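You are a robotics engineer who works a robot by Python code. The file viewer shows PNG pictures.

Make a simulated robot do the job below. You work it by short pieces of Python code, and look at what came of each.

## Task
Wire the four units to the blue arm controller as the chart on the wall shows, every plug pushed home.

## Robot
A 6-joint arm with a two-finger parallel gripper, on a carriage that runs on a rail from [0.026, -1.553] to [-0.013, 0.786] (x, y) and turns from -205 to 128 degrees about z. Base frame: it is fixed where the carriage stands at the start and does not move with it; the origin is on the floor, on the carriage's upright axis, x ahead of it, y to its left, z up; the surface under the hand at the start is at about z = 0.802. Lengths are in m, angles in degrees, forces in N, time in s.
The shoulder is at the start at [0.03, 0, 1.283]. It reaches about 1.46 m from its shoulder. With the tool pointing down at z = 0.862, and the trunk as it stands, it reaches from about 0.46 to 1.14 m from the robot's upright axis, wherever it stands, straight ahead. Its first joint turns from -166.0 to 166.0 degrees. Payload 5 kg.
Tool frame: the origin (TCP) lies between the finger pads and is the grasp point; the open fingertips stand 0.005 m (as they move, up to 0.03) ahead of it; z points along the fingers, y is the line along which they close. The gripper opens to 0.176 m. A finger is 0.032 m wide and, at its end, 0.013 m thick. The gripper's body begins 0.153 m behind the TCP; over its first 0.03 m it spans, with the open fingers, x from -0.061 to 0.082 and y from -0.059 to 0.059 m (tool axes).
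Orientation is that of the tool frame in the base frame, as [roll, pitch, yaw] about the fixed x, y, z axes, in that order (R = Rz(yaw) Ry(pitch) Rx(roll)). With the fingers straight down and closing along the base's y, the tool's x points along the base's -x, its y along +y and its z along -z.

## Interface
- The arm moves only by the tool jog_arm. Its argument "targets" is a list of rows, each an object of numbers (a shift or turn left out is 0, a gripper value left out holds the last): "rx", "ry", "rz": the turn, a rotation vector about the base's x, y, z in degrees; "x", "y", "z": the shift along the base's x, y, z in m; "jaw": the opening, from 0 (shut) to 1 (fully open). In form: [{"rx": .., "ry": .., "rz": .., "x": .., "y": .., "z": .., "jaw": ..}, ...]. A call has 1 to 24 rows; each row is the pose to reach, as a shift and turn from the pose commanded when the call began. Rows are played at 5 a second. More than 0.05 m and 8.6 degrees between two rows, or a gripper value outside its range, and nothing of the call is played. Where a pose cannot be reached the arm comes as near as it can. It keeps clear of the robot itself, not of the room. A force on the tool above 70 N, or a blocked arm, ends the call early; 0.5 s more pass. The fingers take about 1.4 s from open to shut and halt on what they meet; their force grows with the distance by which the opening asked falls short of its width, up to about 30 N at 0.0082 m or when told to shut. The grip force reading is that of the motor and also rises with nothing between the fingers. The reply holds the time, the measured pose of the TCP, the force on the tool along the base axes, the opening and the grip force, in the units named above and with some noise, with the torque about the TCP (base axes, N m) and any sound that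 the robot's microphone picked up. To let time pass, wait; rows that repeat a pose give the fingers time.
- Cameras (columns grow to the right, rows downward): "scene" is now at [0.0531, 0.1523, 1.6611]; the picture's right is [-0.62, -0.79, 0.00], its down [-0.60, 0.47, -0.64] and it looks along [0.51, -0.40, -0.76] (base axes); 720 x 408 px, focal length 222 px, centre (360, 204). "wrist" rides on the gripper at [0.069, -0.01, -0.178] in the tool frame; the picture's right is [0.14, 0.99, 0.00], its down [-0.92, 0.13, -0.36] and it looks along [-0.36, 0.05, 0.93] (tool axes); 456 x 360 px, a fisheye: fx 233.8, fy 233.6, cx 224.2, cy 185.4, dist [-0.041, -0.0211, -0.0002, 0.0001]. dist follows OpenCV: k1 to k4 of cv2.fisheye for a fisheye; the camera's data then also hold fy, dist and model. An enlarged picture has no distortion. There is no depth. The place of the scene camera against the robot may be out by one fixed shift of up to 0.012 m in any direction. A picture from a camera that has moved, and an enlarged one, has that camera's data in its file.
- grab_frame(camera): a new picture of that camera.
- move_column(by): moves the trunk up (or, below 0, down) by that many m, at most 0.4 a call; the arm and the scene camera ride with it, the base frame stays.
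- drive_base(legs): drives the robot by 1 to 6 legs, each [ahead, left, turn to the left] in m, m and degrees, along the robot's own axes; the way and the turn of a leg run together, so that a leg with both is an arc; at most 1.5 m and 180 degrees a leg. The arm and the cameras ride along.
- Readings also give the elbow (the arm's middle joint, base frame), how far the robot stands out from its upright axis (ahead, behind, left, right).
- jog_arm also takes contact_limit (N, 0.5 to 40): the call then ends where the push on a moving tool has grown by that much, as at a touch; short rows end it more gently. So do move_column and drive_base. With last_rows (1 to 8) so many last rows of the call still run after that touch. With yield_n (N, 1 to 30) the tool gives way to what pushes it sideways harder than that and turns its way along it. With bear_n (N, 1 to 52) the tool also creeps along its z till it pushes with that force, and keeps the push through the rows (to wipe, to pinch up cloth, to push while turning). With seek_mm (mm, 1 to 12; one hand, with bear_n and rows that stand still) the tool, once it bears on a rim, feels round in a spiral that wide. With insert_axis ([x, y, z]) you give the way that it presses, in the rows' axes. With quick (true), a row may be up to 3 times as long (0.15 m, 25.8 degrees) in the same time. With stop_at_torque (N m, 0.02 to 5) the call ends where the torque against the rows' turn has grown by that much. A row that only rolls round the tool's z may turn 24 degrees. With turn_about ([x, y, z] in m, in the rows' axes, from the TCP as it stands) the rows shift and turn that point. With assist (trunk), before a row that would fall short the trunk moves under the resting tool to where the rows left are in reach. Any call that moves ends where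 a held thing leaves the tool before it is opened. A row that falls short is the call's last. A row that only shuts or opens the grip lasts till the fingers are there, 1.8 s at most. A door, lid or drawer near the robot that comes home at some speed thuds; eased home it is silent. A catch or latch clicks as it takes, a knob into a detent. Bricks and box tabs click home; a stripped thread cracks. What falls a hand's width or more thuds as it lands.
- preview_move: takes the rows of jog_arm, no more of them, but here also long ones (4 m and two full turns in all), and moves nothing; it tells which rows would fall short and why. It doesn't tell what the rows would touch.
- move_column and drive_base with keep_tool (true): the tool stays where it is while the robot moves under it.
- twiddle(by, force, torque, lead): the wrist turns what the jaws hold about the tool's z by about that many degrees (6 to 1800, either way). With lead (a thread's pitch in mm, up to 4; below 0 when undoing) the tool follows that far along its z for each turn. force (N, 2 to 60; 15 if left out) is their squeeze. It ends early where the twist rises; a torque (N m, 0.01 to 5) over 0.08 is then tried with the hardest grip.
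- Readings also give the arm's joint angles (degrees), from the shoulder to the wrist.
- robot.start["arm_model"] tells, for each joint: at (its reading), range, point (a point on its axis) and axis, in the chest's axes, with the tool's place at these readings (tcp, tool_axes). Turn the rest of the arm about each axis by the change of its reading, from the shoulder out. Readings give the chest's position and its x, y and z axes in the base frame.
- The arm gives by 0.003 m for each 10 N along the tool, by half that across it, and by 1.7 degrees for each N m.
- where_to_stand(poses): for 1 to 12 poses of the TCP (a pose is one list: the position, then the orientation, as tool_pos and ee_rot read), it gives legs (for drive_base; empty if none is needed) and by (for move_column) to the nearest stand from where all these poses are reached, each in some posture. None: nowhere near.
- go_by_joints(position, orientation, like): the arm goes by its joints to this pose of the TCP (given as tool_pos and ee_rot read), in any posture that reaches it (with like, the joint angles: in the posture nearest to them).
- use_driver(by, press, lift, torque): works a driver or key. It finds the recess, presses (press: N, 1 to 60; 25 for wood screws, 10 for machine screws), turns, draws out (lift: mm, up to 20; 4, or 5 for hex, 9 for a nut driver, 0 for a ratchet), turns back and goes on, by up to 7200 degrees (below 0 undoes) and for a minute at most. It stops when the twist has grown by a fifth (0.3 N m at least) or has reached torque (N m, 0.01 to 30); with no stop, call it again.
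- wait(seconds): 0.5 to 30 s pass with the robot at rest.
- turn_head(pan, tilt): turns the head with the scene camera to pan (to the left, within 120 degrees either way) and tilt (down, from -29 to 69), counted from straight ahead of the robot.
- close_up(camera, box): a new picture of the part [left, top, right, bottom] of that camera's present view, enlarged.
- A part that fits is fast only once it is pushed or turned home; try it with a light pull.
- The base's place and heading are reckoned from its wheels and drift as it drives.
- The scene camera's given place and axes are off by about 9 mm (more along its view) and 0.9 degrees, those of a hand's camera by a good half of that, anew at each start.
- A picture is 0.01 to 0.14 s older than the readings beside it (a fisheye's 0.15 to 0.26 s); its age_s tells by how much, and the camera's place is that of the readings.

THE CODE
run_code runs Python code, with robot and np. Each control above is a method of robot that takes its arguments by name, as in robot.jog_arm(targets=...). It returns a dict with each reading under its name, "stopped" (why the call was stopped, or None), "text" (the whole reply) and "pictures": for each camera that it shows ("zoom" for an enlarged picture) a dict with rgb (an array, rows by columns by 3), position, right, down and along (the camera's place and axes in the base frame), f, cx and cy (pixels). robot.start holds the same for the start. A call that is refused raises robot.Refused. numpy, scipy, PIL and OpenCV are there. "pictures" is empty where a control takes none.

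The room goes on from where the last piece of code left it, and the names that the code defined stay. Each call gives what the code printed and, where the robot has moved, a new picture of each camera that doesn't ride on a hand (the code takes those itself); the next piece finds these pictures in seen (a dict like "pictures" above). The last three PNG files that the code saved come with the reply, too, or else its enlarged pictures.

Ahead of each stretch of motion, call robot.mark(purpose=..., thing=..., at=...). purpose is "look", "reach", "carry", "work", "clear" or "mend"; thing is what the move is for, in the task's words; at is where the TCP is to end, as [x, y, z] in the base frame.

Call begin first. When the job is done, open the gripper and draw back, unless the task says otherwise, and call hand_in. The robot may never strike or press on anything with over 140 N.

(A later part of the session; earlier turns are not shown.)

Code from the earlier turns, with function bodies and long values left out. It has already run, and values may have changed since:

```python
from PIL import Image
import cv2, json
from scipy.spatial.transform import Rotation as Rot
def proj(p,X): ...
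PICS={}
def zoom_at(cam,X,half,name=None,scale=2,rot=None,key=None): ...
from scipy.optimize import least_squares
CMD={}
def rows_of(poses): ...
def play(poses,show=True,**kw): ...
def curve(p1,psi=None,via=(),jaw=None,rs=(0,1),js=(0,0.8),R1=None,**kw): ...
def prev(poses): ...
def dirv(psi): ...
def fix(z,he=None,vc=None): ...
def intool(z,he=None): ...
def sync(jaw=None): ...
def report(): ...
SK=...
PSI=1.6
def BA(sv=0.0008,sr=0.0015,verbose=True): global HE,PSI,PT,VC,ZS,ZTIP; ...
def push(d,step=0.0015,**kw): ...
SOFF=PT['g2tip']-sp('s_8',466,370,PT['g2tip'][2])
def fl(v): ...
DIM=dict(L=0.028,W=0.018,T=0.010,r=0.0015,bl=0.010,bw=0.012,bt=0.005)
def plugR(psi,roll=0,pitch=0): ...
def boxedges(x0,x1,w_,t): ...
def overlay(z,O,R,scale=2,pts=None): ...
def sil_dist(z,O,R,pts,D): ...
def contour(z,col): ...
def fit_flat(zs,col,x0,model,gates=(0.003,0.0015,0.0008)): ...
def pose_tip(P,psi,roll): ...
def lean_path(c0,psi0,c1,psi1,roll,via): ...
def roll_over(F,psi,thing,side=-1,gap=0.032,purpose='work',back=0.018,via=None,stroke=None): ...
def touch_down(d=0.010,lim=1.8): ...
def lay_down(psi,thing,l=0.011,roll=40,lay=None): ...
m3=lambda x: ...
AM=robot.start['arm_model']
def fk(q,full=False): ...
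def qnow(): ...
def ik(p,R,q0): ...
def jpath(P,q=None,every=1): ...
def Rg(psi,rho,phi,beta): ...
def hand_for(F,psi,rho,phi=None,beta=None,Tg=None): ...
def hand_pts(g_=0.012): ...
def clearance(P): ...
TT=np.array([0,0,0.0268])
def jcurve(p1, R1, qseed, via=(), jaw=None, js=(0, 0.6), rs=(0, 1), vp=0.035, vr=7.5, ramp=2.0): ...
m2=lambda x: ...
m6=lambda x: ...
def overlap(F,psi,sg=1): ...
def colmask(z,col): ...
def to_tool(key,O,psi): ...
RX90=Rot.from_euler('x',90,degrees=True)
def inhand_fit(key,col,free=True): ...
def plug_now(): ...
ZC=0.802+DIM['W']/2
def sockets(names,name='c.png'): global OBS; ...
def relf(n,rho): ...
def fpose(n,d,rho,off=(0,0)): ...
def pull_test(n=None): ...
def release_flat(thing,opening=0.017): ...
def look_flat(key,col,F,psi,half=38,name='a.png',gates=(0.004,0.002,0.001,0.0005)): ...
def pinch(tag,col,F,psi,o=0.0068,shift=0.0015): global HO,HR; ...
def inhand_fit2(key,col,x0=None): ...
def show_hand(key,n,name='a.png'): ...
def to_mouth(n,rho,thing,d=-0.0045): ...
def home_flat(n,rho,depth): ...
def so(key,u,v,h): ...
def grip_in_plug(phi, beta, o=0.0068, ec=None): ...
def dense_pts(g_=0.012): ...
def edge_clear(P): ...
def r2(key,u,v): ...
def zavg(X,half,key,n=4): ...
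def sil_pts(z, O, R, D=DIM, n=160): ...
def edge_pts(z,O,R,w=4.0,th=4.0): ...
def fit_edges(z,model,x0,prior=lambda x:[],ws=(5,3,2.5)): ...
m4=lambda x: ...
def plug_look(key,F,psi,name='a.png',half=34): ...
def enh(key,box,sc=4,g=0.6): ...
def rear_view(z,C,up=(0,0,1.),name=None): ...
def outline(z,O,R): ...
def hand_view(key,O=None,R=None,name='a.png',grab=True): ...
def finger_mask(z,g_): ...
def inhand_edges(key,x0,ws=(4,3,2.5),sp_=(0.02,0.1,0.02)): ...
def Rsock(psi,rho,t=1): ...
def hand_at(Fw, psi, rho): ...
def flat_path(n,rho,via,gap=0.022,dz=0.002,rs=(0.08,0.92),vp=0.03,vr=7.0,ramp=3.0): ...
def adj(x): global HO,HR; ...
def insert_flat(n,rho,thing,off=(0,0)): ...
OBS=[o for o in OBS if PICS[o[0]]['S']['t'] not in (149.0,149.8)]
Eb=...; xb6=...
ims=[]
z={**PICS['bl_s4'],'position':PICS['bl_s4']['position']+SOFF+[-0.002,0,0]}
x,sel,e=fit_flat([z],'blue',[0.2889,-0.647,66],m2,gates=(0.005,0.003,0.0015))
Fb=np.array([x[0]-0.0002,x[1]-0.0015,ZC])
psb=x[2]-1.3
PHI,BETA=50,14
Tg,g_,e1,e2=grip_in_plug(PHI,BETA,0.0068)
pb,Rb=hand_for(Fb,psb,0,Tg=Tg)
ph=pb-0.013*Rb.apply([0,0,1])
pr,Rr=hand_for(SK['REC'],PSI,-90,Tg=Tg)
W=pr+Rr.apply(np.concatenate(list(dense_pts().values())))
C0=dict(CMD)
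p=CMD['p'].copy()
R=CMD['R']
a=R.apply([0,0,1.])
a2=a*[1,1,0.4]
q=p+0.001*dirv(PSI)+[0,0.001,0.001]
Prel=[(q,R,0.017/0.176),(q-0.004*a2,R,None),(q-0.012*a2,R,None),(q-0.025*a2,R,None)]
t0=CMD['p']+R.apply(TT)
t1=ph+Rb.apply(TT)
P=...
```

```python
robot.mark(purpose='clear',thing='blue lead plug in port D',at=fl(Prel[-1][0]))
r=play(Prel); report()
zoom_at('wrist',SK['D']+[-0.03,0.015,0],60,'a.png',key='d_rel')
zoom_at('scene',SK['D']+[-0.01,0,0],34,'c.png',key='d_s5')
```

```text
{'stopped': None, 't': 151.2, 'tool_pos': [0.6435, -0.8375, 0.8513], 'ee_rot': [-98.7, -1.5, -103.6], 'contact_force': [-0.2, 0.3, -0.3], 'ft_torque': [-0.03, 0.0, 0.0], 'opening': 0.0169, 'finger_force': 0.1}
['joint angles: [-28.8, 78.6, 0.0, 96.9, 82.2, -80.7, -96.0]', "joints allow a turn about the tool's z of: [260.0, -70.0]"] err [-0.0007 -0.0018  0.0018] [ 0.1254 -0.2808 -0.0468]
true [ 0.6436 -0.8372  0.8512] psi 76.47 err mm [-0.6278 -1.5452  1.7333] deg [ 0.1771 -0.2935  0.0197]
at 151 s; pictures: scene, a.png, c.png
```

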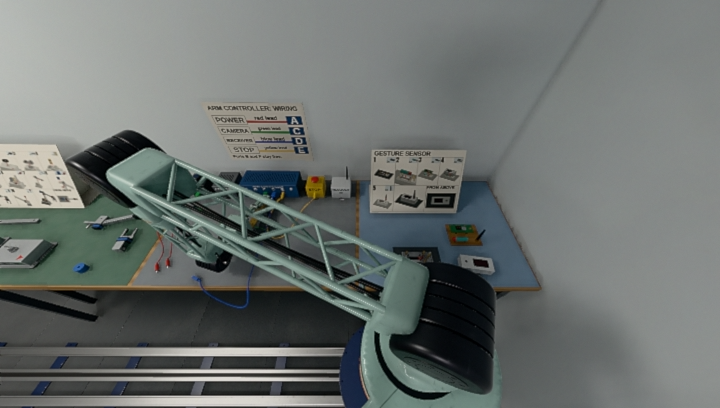

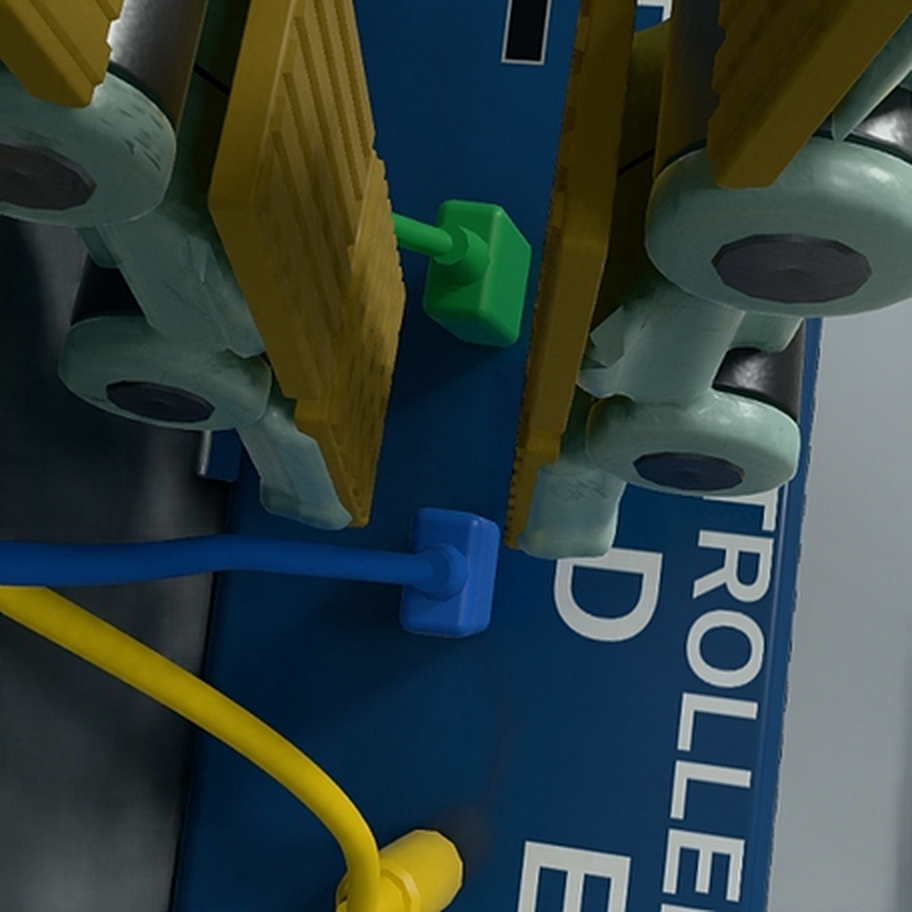

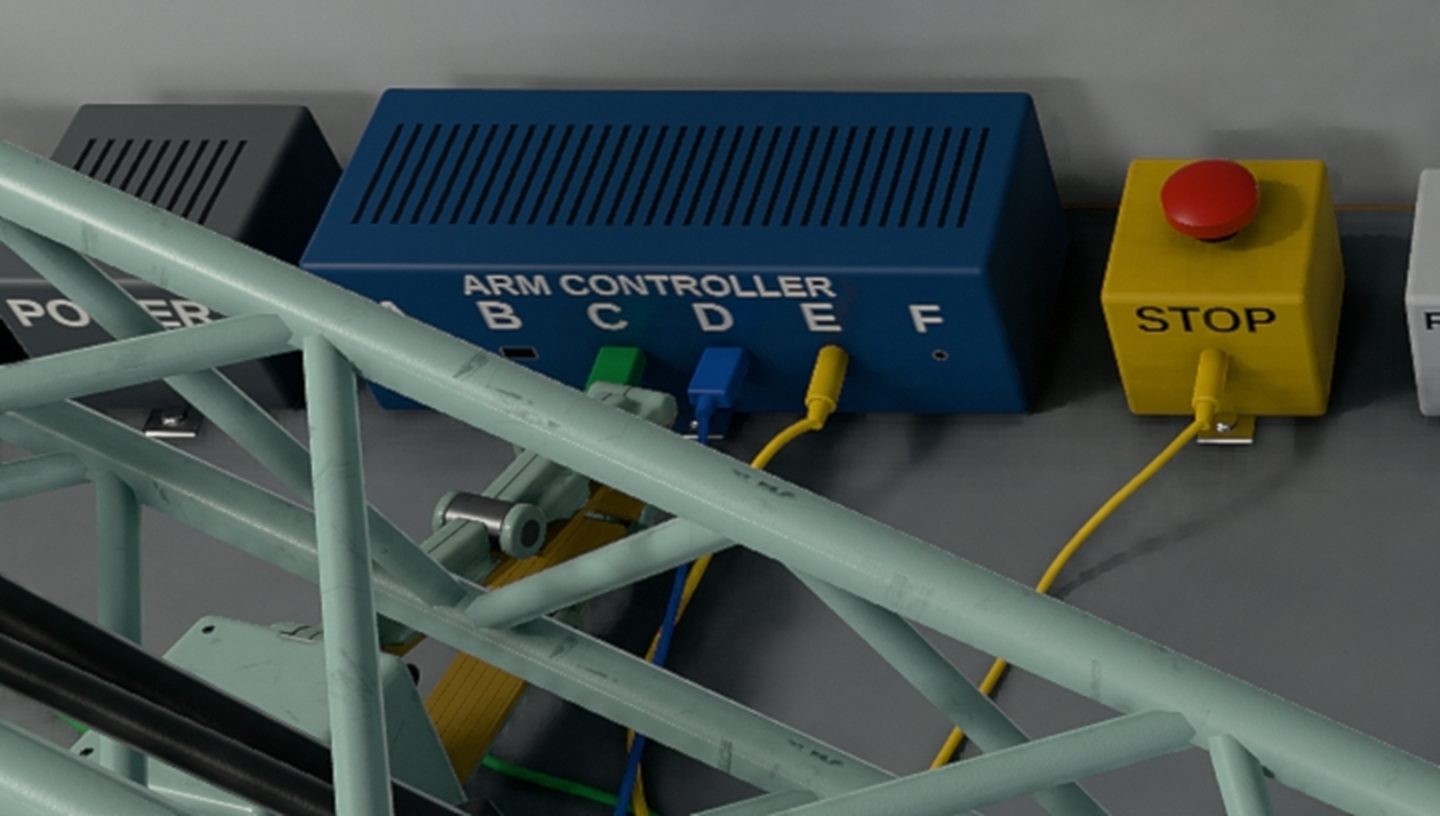

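```python
sync(); R=CMD['R']; ph=pb-0.017*Rb.apply([0,0,1]); t0=CMD['p']+R.apply(TT); t1=ph+Rb.apply(TT)
P=jcurve(ph,Rb,[-29,63,130,-10,-59,8],via=[t0+[-0.04,0.0,0.12],t1+[0.01,-0.05,0.13]],jaw=0.021/0.176,js=(0.3,0.8),rs=(0.08,0.9),ramp=2.5)
clearance(P); print(len(P))
robot.mark(purpose='reach',thing='other blue lead plug',at=fl(pb))
r=play(P); report()
F,psi,x6=look_flat('bb0','blue',Fb,psb,half=36,name='b.png')
z=fix(zavg(F-0.014*dirv(psi),34,'bb0'))
x6e,E,e=fit_edges(z,m6,[*F,psi,90,0]); print(x6e,e,len(E)); overlay(z,*m6(x6e)[:2],pts=E).save('a.png')
zoom_at('scene',SK['D']+[-0.08,0.05,0],50,'c.png',key='d_s6')
```

```text
q0 [-29.  79.  97.  82. -81. -96.] q1 [-27.  65. 132. -16. -67.   6.]
{'body': [19.0, 200.0, 316.0], 'cam': [71.0, 241.0, 355.0], 'wrist': [30.0, 331.0, 448.0], 'finger': [13.0, 40.0, 155.0]} (table, boxes, wall mm)
21
{'stopped': None, 't': 155.9, 'tool_pos': [0.2775, -0.6967, 0.8466], 'ee_rot': [165.9, 50.0, -113.0], 'contact_force': [-1.1, -0.8, -0.3], 'ft_torque': [0.02, 0.02, 0.01], 'opening': 0.02, 'finger_force': 0.1}
['joint angles: [-27.5, 64.8, 0.0, 131.5, -15.9, -67.0, 5.9]', "joints allow a turn about the tool's z of: [160.0, -170.0]"] err [ 0.0011  0.0021 -0.0007] [ 0.025   0.0592 -0.216 ]
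true [ 0.2765 -0.6963  0.8467] psi 66.89 err mm [ 0.0619  2.4627 -0.5781] deg [ 0.0989  0.1    -0.2445]
upright fit [ 0.2874 -0.6473 68.2116] 0.059 free fit [ 0.2875 -0.6475  0.8106 68.2561 89.2974  0.3123] 0.045
[ 0.2876 -0.6461  0.81   68.2748 89.6301  0.2942] 0.051201086715708576 146
at 156 s; pictures: scene, b.png, a.png, c.png
```

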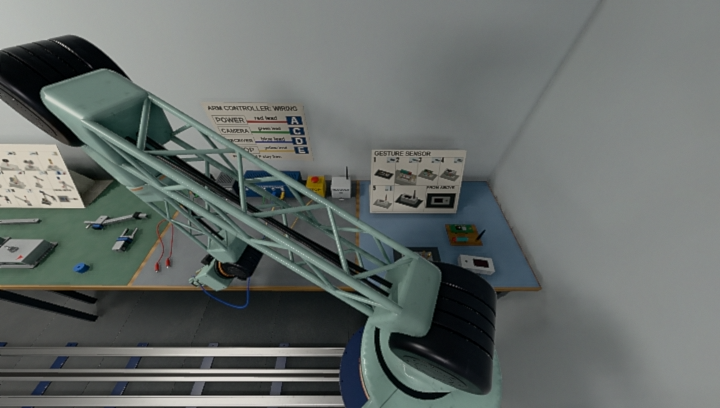

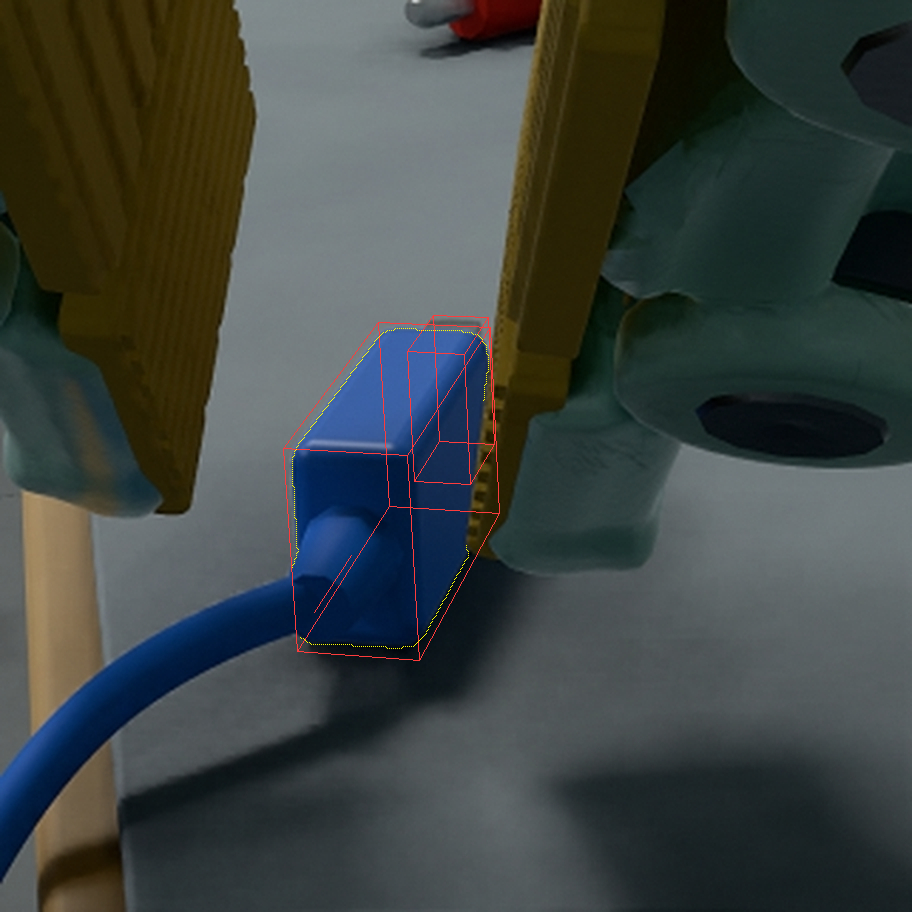

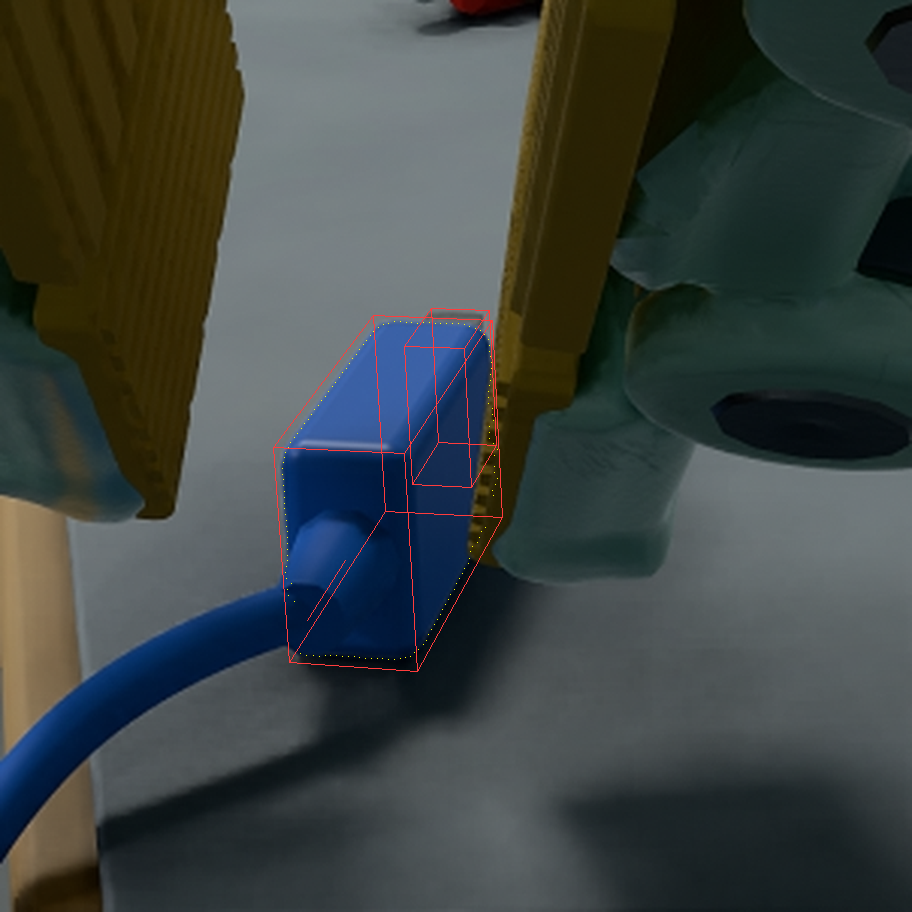

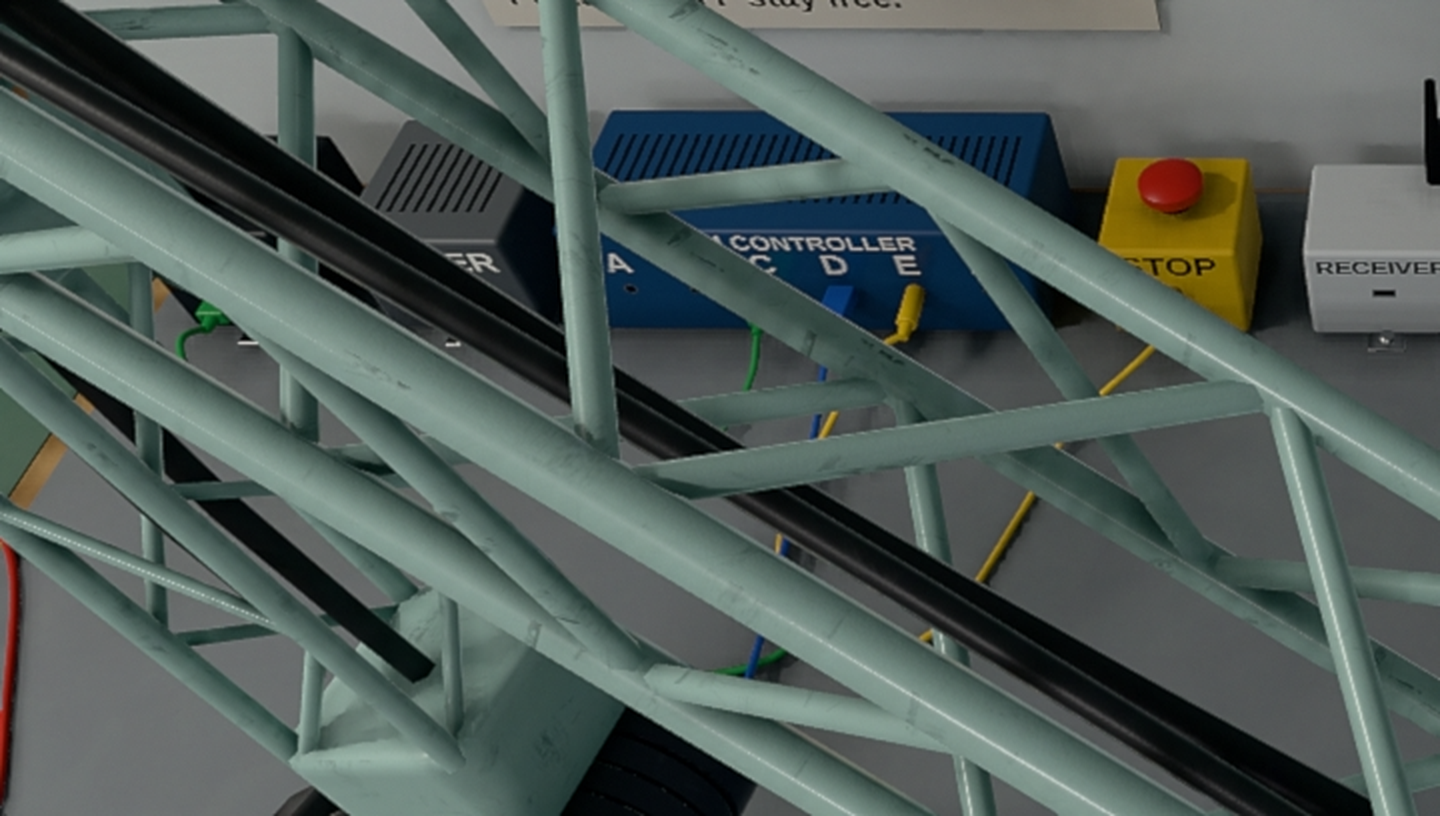

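```python
F=np.array([0.2875,-0.6470,0.8104]); psi=68.25
Tg=grip_in_plug(PHI,BETA,0.0070)[0]; p1,R1=hand_for(F,psi,0,Tg=Tg); sync()
r=play(curve(p1,R1=R1,jaw=0.0168/0.176,js=(0,0.01),vp=0.008),contact_limit=5); report()
F1,psi1,x6=look_flat('bb1','blue',F,psi,34,'b.png')
Fq=(F1+x6[:3])/2 if abs(x6[2]-ZC)<0.0025 else F1
HO,HR=to_tool('bb1',Fq,(psi+psi1)/2); k=HO+HR.apply([-0.028,-0.005,0.0085]); ov=(0.0268-k[2])*1e3; print('corner in tool',k*1e3,'overlap',round(ov,1))
print('wanted',R1.inv().apply(F+Rot.from_euler('z',psi,degrees=True).apply([-0.028,-0.005,0.0085])-p1)*1e3)
if 5.8<ov<8.3 and abs(k[1]+0.004)<0.0014 and not r['stopped']:
    r=play([(CMD['p'],CMD['R'],0.0068/0.176)]); zv=hand_view('bb2')
```

```text
{'stopped': None, 't': 157.0, 'tool_pos': [0.2788, -0.6874, 0.8353], 'ee_rot': [165.9, 50.1, -111.8], 'contact_force': [-0.7, 0.2, 0.0], 'ft_torque': [0.01, -0.03, 0.0], 'opening': 0.0171, 'finger_force': 0.2}
['joint angles: [-27.2, 65.6, 0.0, 129.6, -17.4, -65.9, 5.8]', "joints allow a turn about the tool's z of: [160.0, -170.0]"] err [ 0.0005 -0.0011 -0.0011] [0.1167 0.0225 0.0267]
true [ 0.2795 -0.6867  0.8358] psi 68.15 err mm [ 1.2403 -0.4461 -0.6011] deg [0.1306 0.0647 0.0265]
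upright fit [ 0.2866 -0.6502 69.5349] 0.152 free fit [ 0.2872 -0.646   0.8085 68.485  89.6612  0.112 ] 0.044
corner in tool [ 6.8445 -2.7277 19.5427] overlap 7.3
wanted [ 5.8    -4.0048 20.0079]
{'stopped': None, 't': 157.5, 'tool_pos': [0.2784, -0.6875, 0.8354], 'ee_rot': [165.9, 50.1, -111.8], 'contact_force': [0.8, 0.7, 0.6], 'ft_torque': [-0.02, 0.02, -0.01], 'opening': 0.0106, 'finger_force': 11.1}
['mean force: [-0.19, -0.19, 0.01]', 'joint angles: [-27.2, 65.6, 0.0, 129.7, -17.3, -65.9, 5.8]', "joints allow a turn about the tool's z of: [160.0, -170.0]"] err [ 0.0001 -0.0012 -0.001 ] [0.1167 0.0225 0.0267]
at 158 s; pictures: scene, b.png, a.png
```

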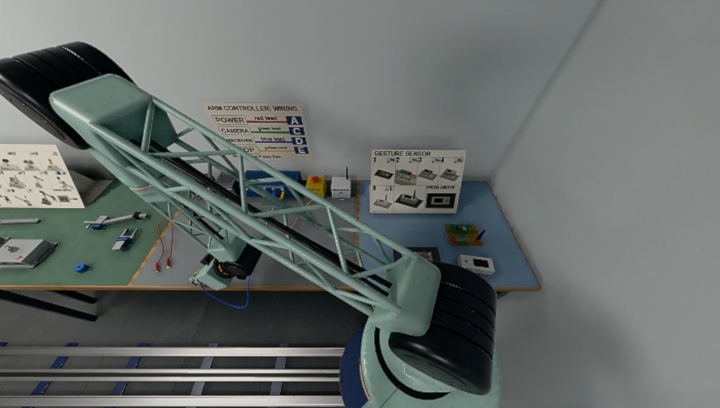

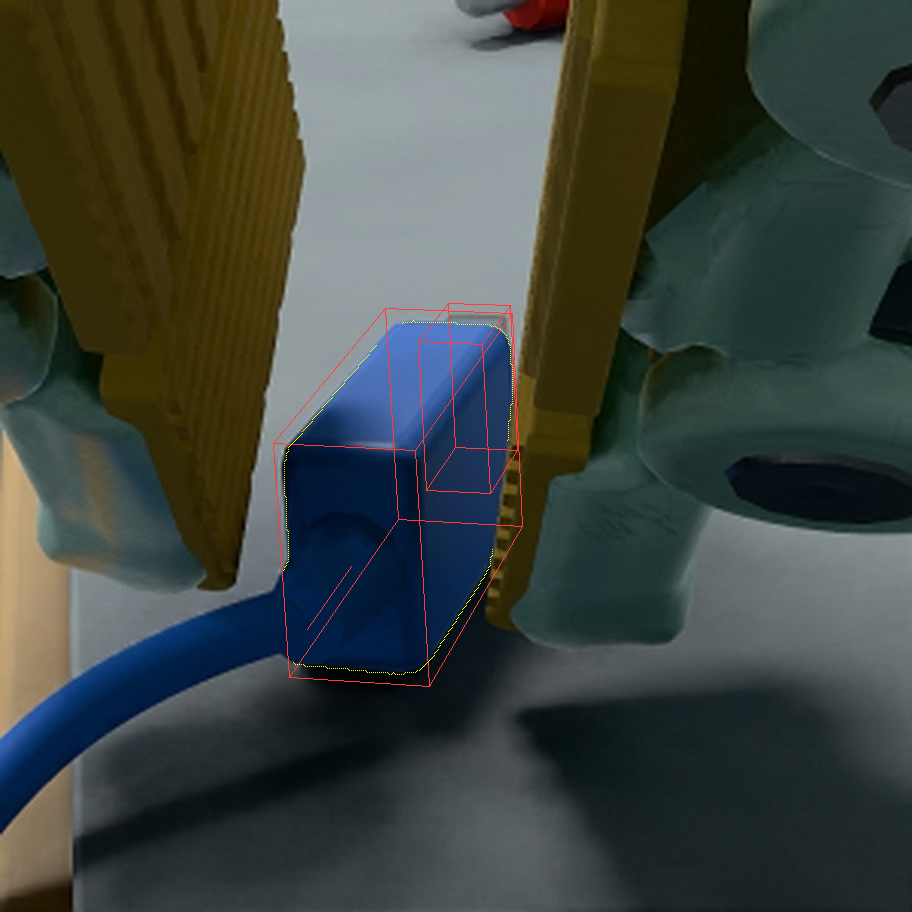

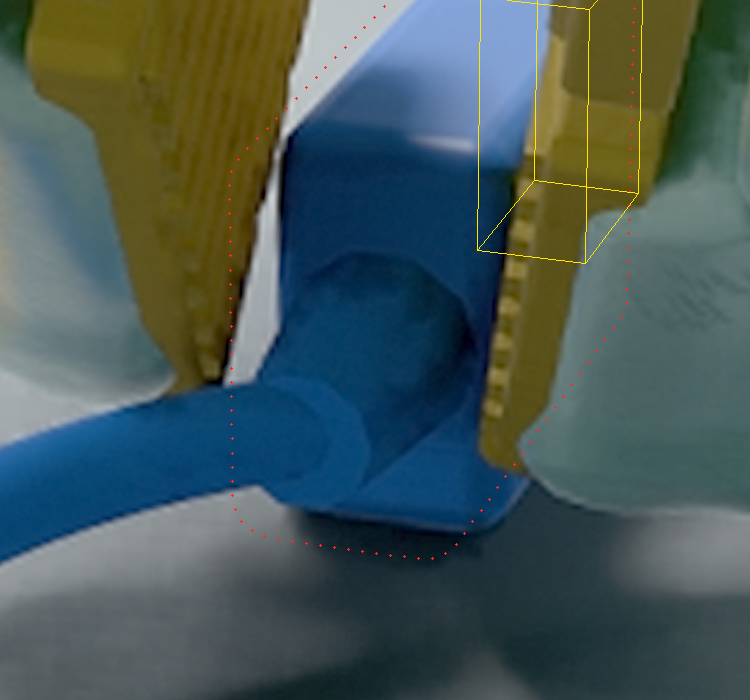

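```python
HO,HR=to_tool('bb1',x6[:3],x6[3]); k=HO+HR.apply([-0.028,-0.005,0.0085]); print(k*1e3)
def inhand_mask(key,x0,gates=(0.002,0.001,0.0006,0.0004),sp_=(0.01,0.01,0.01,0.3),edges=False):
    z=intool(PICS[key]); C=HO+HR.apply([-0.026,0,0.006]); v=C-z['position']; v/=np.linalg.norm(v); ex=np.cross(v,HR.apply([0,0,1.])); ex/=np.linalg.norm(ex); ey=np.cross(v,ex)
    g_=PICS[key]['S']['opening']/2; occ=np.zeros(z['rgb'].shape[:2],np.uint8)
    b=[[xx,yy,zz] for xx in(-.0165,.0165) for yy in(-g_-0.0002,-g_-0.03) for zz in(-0.045,0.0)]+[[xx,yy,0.029] for xx in(-.0165,.017) for yy in(-g_+0.0006,-g_-0.02)]
    cv2.fillConvexPoly(occ,cv2.convexHull(np.array([proj(z,v_) for v_ in b]).astype(np.int32)),1)
    def m(x):
        R=HR*Rot.from_rotvec(x[2:5],degrees=True); return C+1e-3*(x[0]*ex+x[1]*ey+x[5]*v)+R.apply([0.026,0,-0.006]),R*RX90,DIM
    x=np.array(x0,float)
    for gate in gates:
        O,R,D=m(x); c=edge_pts(z,O,R,w=max(2,gate*7000)) if edges else contour(z,'blue'); c=c[occ[c[:,1].astype(int),c[:,0].astype(int)]==0]
        t=proj(z,O+R.apply([-0.036,0,0])); sel=c[(np.abs(sil_dist(z,O,R,c,D))<gate)&(np.linalg.norm(c-t,axis=1)>z['f']*0.0042/0.2)]
        s=least_squares(lambda x:np.r_[sil_dist(z,*m(x)[:2],sel,DIM)*1e3,(x[2:]-np.array(x0[2:]))*sp_],x,loss='cauchy',f_scale=gate*250); x=s.x
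    print('right, down mm; roll, pitch, yaw deg; far mm',x,np.median(np.abs(s.fun)),len(sel))
    O,R,D=m(x); zz={**z,'rgb':255*(z['rgb']/255.)**0.7}; return O,R*RX90.inv(),overlay(zz,O,R,pts=sel)
O_,R_,im=inhand_mask('bb2',[1.8,0,0,0,0,0]); im.save('a.png')
print('plug y in tool',R_.apply([0,1.,0]),'x',R_.apply([1.,0,0]),'corner',(O_+R_.apply([-0.028,-0.005,0.0085]))*1e3)
Image.fromarray(enh('bb2',(100,100,340,360),4,0.6)).save('b.png')
```

```text
[ 6.3211 -2.5716 21.8854]
right, down mm; roll, pitch, yaw deg; far mm [ 2.1938 -1.2065  2.9736  1.3856  1.3692 -2.3036] 0.041855877212995315 229
plug y in tool [-0.0213  0.9815  0.1902] x [-0.6229 -0.1619  0.7653] corner [ 5.4324 -4.8704 19.5803]
at 158 s; pictures: a.png, b.png
```

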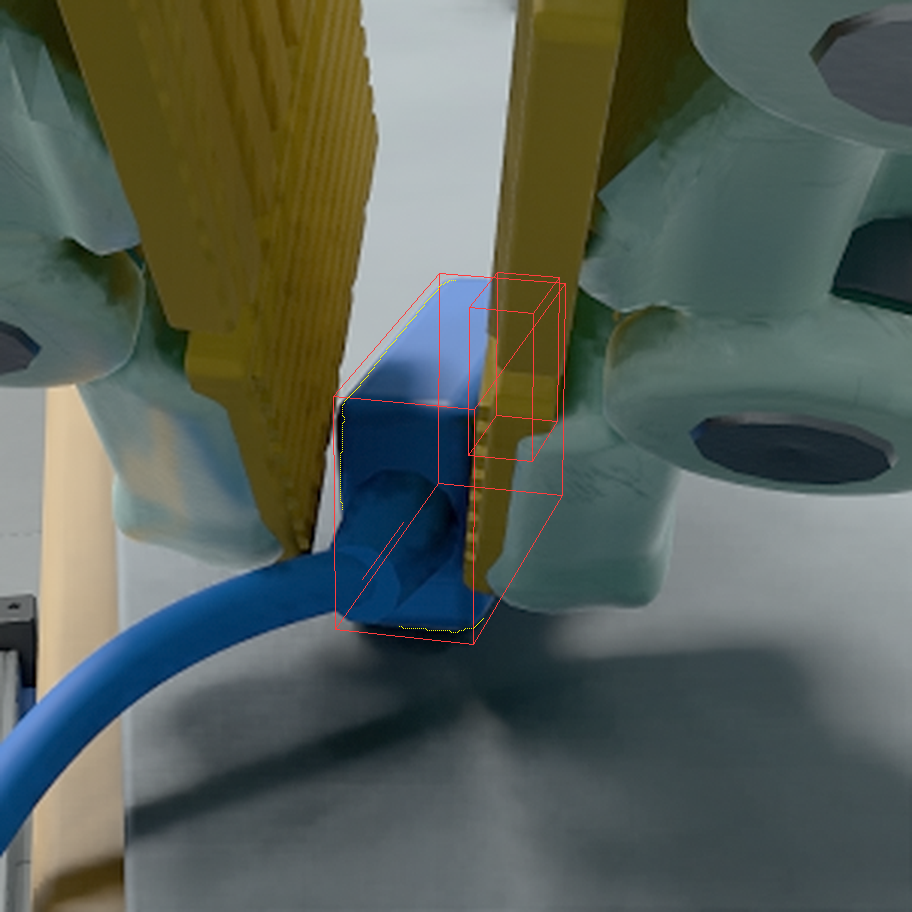

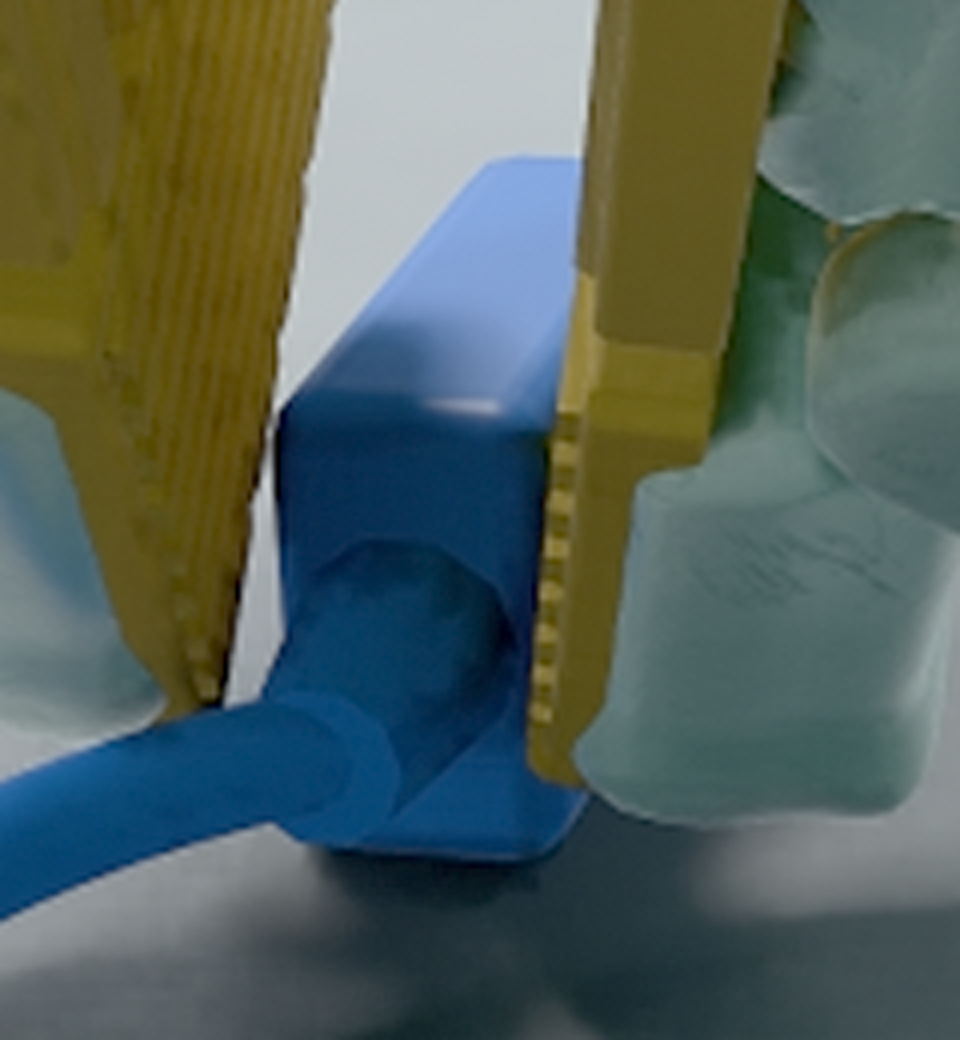

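```python
def big_view(z,C,up,s=0.00006,hw=0.021,hh=0.024):
    v=C-z['position']; d=np.linalg.norm(v); v=v/d; ex=np.cross(v,up); ex/=np.linalg.norm(ex); ey=np.cross(v,ex)
    a=np.arange(-hw,hw,s); b=np.arange(-hh,hh,s)
    X=C+a[None,:,None]*ex+b[:,None,None]*ey-z['position']; dd=X@z['along']
    im=cv2.remap(z['rgb'].astype(np.float32),(z['cx']+z['f']*(X@z['right'])/dd).astype(np.float32),(z['cy']+z['f']*(X@z['down'])/dd).astype(np.float32),cv2.INTER_CUBIC)
    return {'rgb':(255*(np.clip(im,0,255)/255)**0.55).astype(np.uint8),'position':z['position'],'right':ex,'down':ey,'along':v,'f':d/s,'cx':hw/s,'cy':hh/s,'cam':'virtual'}
print([k for k in PICS if '@' not in k][-40:])
def padview(k):
    zv=big_view(intool(PICS[k]),np.array([0.008,0,0.027]),[-1,0,0]); im=zv['rgb'].copy(); g_=PICS[k]['S']['opening']/2
    for s_ in (1,-1):
        for xx in np.linspace(-0.015,0.015,16): cv2.circle(im,tuple(np.round(proj(zv,[xx,s_*g_,0.0268])).astype(int).tolist()),1,(255,0,0),-1)
    return im
Image.fromarray(np.concatenate([padview('bb1'),padview('bb2')],1)).save('a.png')
```

```text
['s_h4', 'h_5', 's_h5', 's_h6', 's_h7', 's_b0', 's_b1', 'bl_s2', 'pre_bl', 'pre_loop', 'pre_rec', 'pre_cam', 'pre_full', 'post_bl', 'post_loop', 'post_rec', 'post_full', 'ba0', 'ba0s', 'ba1', 'ba2', 'ba2w', 'ba3', 'ba4', 'bl_s3', 'ba5', 'd_s1', 'ba6', 'd_s2', 'ba7', 'd_s3', 'ba8', 'd_s4', 'bl_s4', 'd_rel', 'd_s5', 'bb0', 'd_s6', 'bb1', 'bb2']
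at 158 s; pictures: a.png
```

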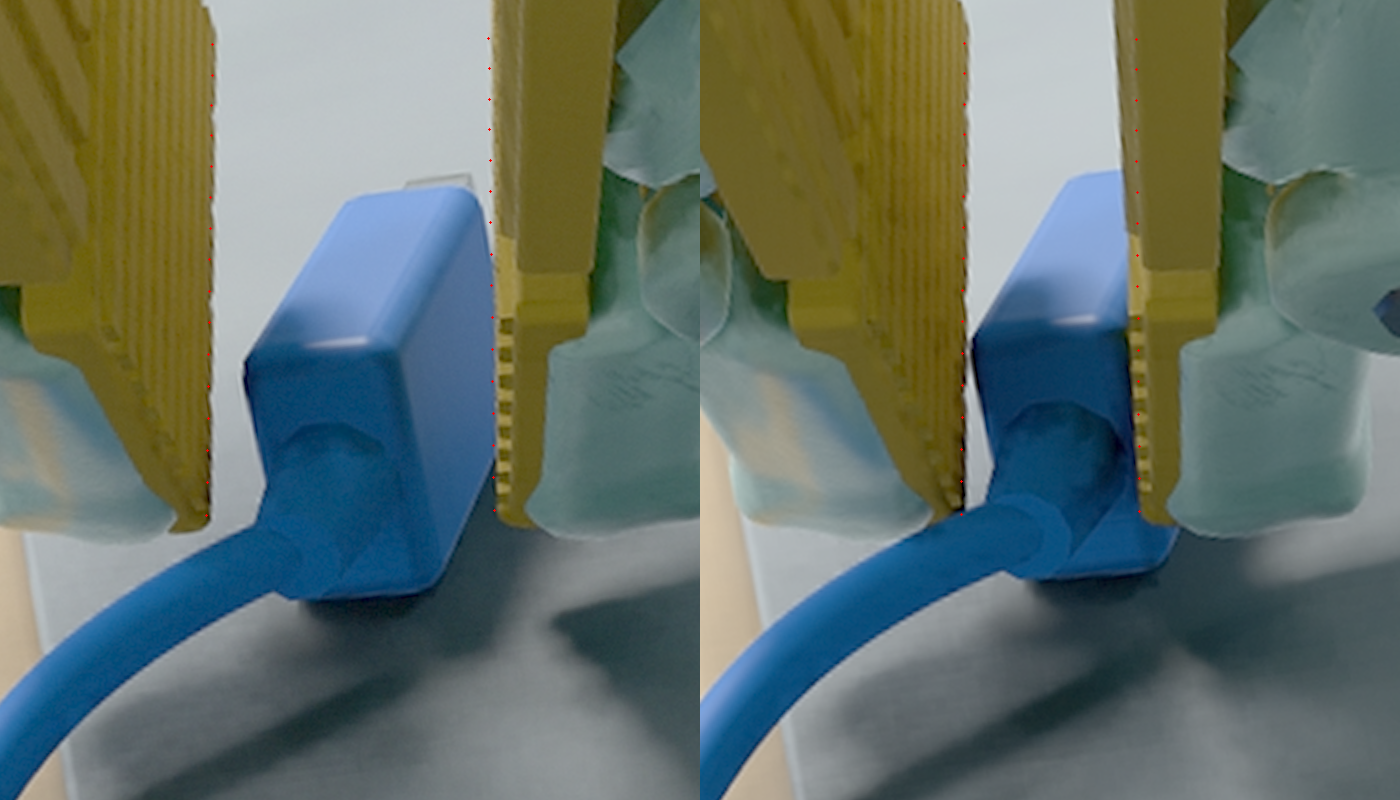

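```python
HO,HR=O_,R_; PIT=0.5
sync(); F0=plug_now()[0]; print(F0,plug_now()[1].as_euler('ZYX',degrees=True))
clearance([(*fpose('REC',0.009,-90),None)])
P=flat_path('REC',-90,[F0+[0.02,-0.02,0.13],np.array([0.42,-1.05,0.94]),np.array([0.62,-1.20,0.90])],gap=0.017,dz=0.004,rs=(0.08,0.90),vp=0.038,vr=7.6,ramp=3.0)
jpath(P); clearance(P); edge_clear(P); prev(P)
print(np.round([p+R.apply(HO) for p,R,_ in P],3))
```

```text
[ 0.2879 -0.6477  0.8099] [69.889   1.3457  2.9975]
{'body': [15.0, 120.0, 231.0], 'cam': [68.0, 198.0, 307.0], 'wrist': [33.0, 218.0, 331.0], 'finger': [12.0, 8.0, 116.0]} (table, boxes, wall mm)
[[-27  65 130 -17 -66   6]
 [-26  64 131 -18 -66   6]
 [-25  61 134 -19 -66   5]
 [-24  60 138 -17 -68   2]
 [-24  58 142 -11 -70  -2]
 [-26  58 146  -3 -73  -5]
 [-28  58 149   6 -75  -8]
 [-30  58 151  16 -76  -9]
 [-33  58 151  25 -76 -11]
 [-35  59 151  35 -74 -14]
 [-37  60 150  43 -72 -18]
 [-37  61 148  52 -70 -22]
 [-37  62 146  60 -69 -28]
 [-37  63 143  67 -68 -35]
 [-35  65 140  74 -68 -43]
 [-33  66 136  81 -69 -50]
 [-30  69 132  86 -70 -58]
 [-26  71 128  90 -73 -66]
 [-22  73 124  92 -75 -72]
 [-19  75 120  92 -77 -76]
 [-16  76 118  90 -78 -77]
 [-14  77 117  89 -79 -77]
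 [-14  77 116  88 -79 -78]]
{'body': [19.0, 146.0, 257.0], 'cam': [65.0, 224.0, 333.0], 'wrist': [37.0, 244.0, 357.0], 'finger': [7.0, 34.0, 142.0]} (table, boxes, wall mm)
{'body': 19, 'cam': 67, 'wrist': 37, 'finger': 7} mm from the table
23 would fall short: row 7, 8, 9, 10, 11, 12, 13, 14, 15 (row 7: joint 3 at its end (1 is at the shoulder); short by 0.029 m and 6.0 degrees; another posture of the arm reaches the last pose; with assist the robot looks for a place from which the rows are in reach)
[[ 0.289 -0.649  0.816]
 [ 0.293 -0.656  0.833]
 [ 0.302 -0.676  0.855]
 [ 0.315 -0.707  0.875]
 [ 0.33  -0.742  0.889]
 [ 0.346 -0.779  0.899]
 [ 0.363 -0.817  0.906]
 [ 0.381 -0.852  0.911]
 [ 0.398 -0.885  0.914]
 [ 0.415 -0.917  0.916]
 [ 0.433 -0.947  0.916]
 [ 0.451 -0.977  0.916]
 [ 0.47  -1.006  0.915]
 [ 0.49  -1.034  0.913]
 [ 0.511 -1.061  0.91 ]
 [ 0.534 -1.088  0.905]
 [ 0.559 -1.115  0.9  ]
 [ 0.586 -1.141  0.893]
 [ 0.615 -1.164  0.883]
 [ 0.646 -1.183  0.872]
 [ 0.672 -1.194  0.859]
 [ 0.689 -1.197  0.85 ]
 [ 0.694 -1.197  0.846]]
at 158 s; pictures: scene
```

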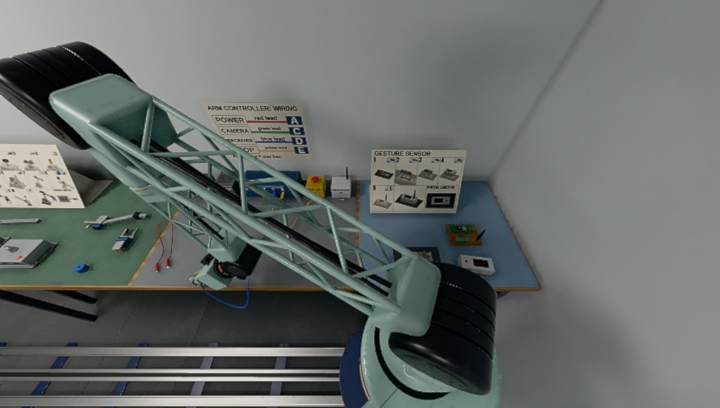

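```python
print(AM['range'])
P=flat_path('REC',-90,[F0+[0.05,0.0,0.13],np.array([0.52,-0.88,0.94]),np.array([0.62,-1.20,0.90])],gap=0.017,dz=0.004,rs=(0.0,0.82),vp=0.042,vr=7.8,ramp=2.5)
jpath(P); clearance(P); edge_clear(P); prev(P)
print(np.round([p+R.apply(HO) for p,R,_ in P],3))
```

```text
[[-164.0, 164.0], [-84.0, 118.0], [0.0, 0.0], [2.0, 147.0], [-164.0, 164.0], [-115.0, 115.0], [-172.0, 172.0]]
[[-27  65 130 -17 -66   6]
 [-27  63 131 -16 -64   5]
 [-28  59 134  -7 -63   1]
 [-30  57 136   3 -63  -4]
 [-33  56 137  13 -62  -9]
 [-35  56 138  24 -61 -14]
 [-37  55 137  34 -60 -20]
 [-39  56 136  44 -59 -27]
 [-40  56 134  54 -59 -34]
 [-40  57 132  64 -59 -41]
 [-40  59 130  73 -60 -48]
 [-39  60 128  80 -62 -56]
 [-38  62 125  87 -64 -62]
 [-36  64 123  92 -67 -68]
 [-33  67 120  96 -70 -74]
 [-30  69 119  98 -73 -78]
 [-27  71 117  99 -75 -80]
 [-24  73 117  98 -77 -81]
 [-20  74 118  95 -77 -79]
 [-17  76 118  91 -78 -77]
 [-15  77 117  89 -79 -77]
 [-14  77 116  88 -79 -78]]
{'body': [19.0, 146.0, 257.0], 'cam': [67.0, 224.0, 333.0], 'wrist': [37.0, 244.0, 357.0], 'finger': [9.0, 34.0, 142.0]} (table, boxes, wall mm)
{'body': 19, 'cam': 68, 'wrist': 37, 'finger': 9} mm from the table
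22 every row is in reach
[[ 0.291 -0.648  0.817]
 [ 0.303 -0.653  0.839]
 [ 0.328 -0.672  0.867]
 [ 0.35  -0.695  0.884]
 [ 0.37  -0.719  0.894]
 [ 0.389 -0.743  0.902]
 [ 0.408 -0.769  0.908]
 [ 0.426 -0.795  0.912]
 [ 0.444 -0.822  0.914]
 [ 0.462 -0.85   0.916]
 [ 0.48  -0.88   0.916]
 [ 0.498 -0.911  0.916]
 [ 0.517 -0.943  0.914]
 [ 0.537 -0.978  0.912]
 [ 0.558 -1.016  0.908]
 [ 0.579 -1.053  0.902]
 [ 0.6   -1.09   0.896]
 [ 0.621 -1.124  0.888]
 [ 0.643 -1.157  0.877]
 [ 0.669 -1.186  0.863]
 [ 0.687 -1.196  0.851]
 [ 0.694 -1.197  0.846]]
at 158 s; pictures: scene
```

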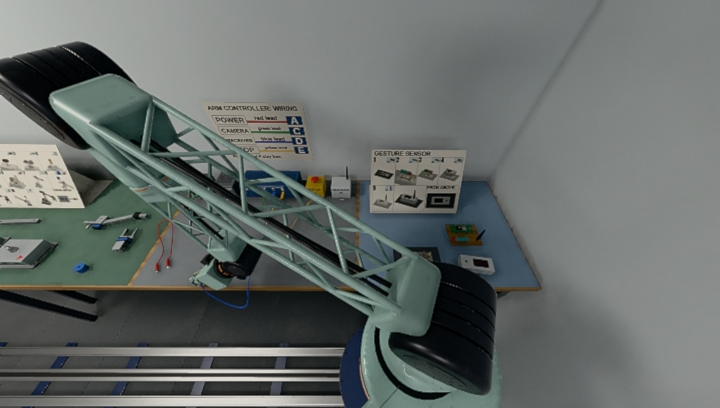

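```python
for vp in (0.032,0.034,0.036,0.038):
    P=flat_path('REC',-90,[F0+[0.045,0.0,0.135],np.array([0.52,-0.88,0.94]),np.array([0.62,-1.20,0.90])],gap=0.017,dz=0.004,rs=(0.0,0.84),vp=vp,vr=7.6,ramp=3.0)
    if len(P)<=24: break
t_=robot.preview_move(targets=rows_of(P))['text']; print(vp,len(P),t_); assert 'every row' in t_
robot.mark(purpose='carry',thing='blue lead plug to RECEIVER',at=fl(P[-1][0]))
r=play(P); report()
Fw,Rw=plug_now(); zavg(Fw+Rw.apply([-0.010,0,0]),36,'bb3')
O_,R_,im=inhand_mask('bb3',[0,0,0,0,0,0]); im.save('a.png')
w=robot.grab_frame(camera='wrist')['pictures']['wrist']
Image.fromarray(w['rgb'].astype(np.uint8)).resize((912,720),Image.LANCZOS).rotate(180).save('b.png')
sockets(['REC','F'])
```

```text
0.036 24 every row is in reach
{'stopped': None, 't': 162.9, 'tool_pos': [0.6524, -1.1726, 0.8507], 'ee_rot': [-101.3, -1.8, -127.9], 'contact_force': [0.1, -0.3, -0.2], 'ft_torque': [0.01, 0.03, -0.03], 'opening': 0.0106, 'finger_force': 10.5}
['joint angles: [-14.0, 77.1, 0.0, 116.3, 88.5, -78.7, -78.2]', "joints allow a turn about the tool's z of: [250.0, -90.0]"] err [-0.0005 -0.0006  0.0005] [-0.2479  0.1164 -0.2372]
true [ 0.653  -1.1725  0.8512] psi 52.12 err mm [ 0.0994 -0.5312  0.9515] deg [-0.2117  0.0853 -0.2182]
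right, down mm; roll, pitch, yaw deg; far mm [-0.5051  0.6542 -2.5917 -3.9156 -1.5256  8.465 ] 0.039694792875270814 210
REC@162.9 rejected (np.float64(9.3), np.float64(6.0))
at 163 s; pictures: scene, a.png, b.png, c.png
```

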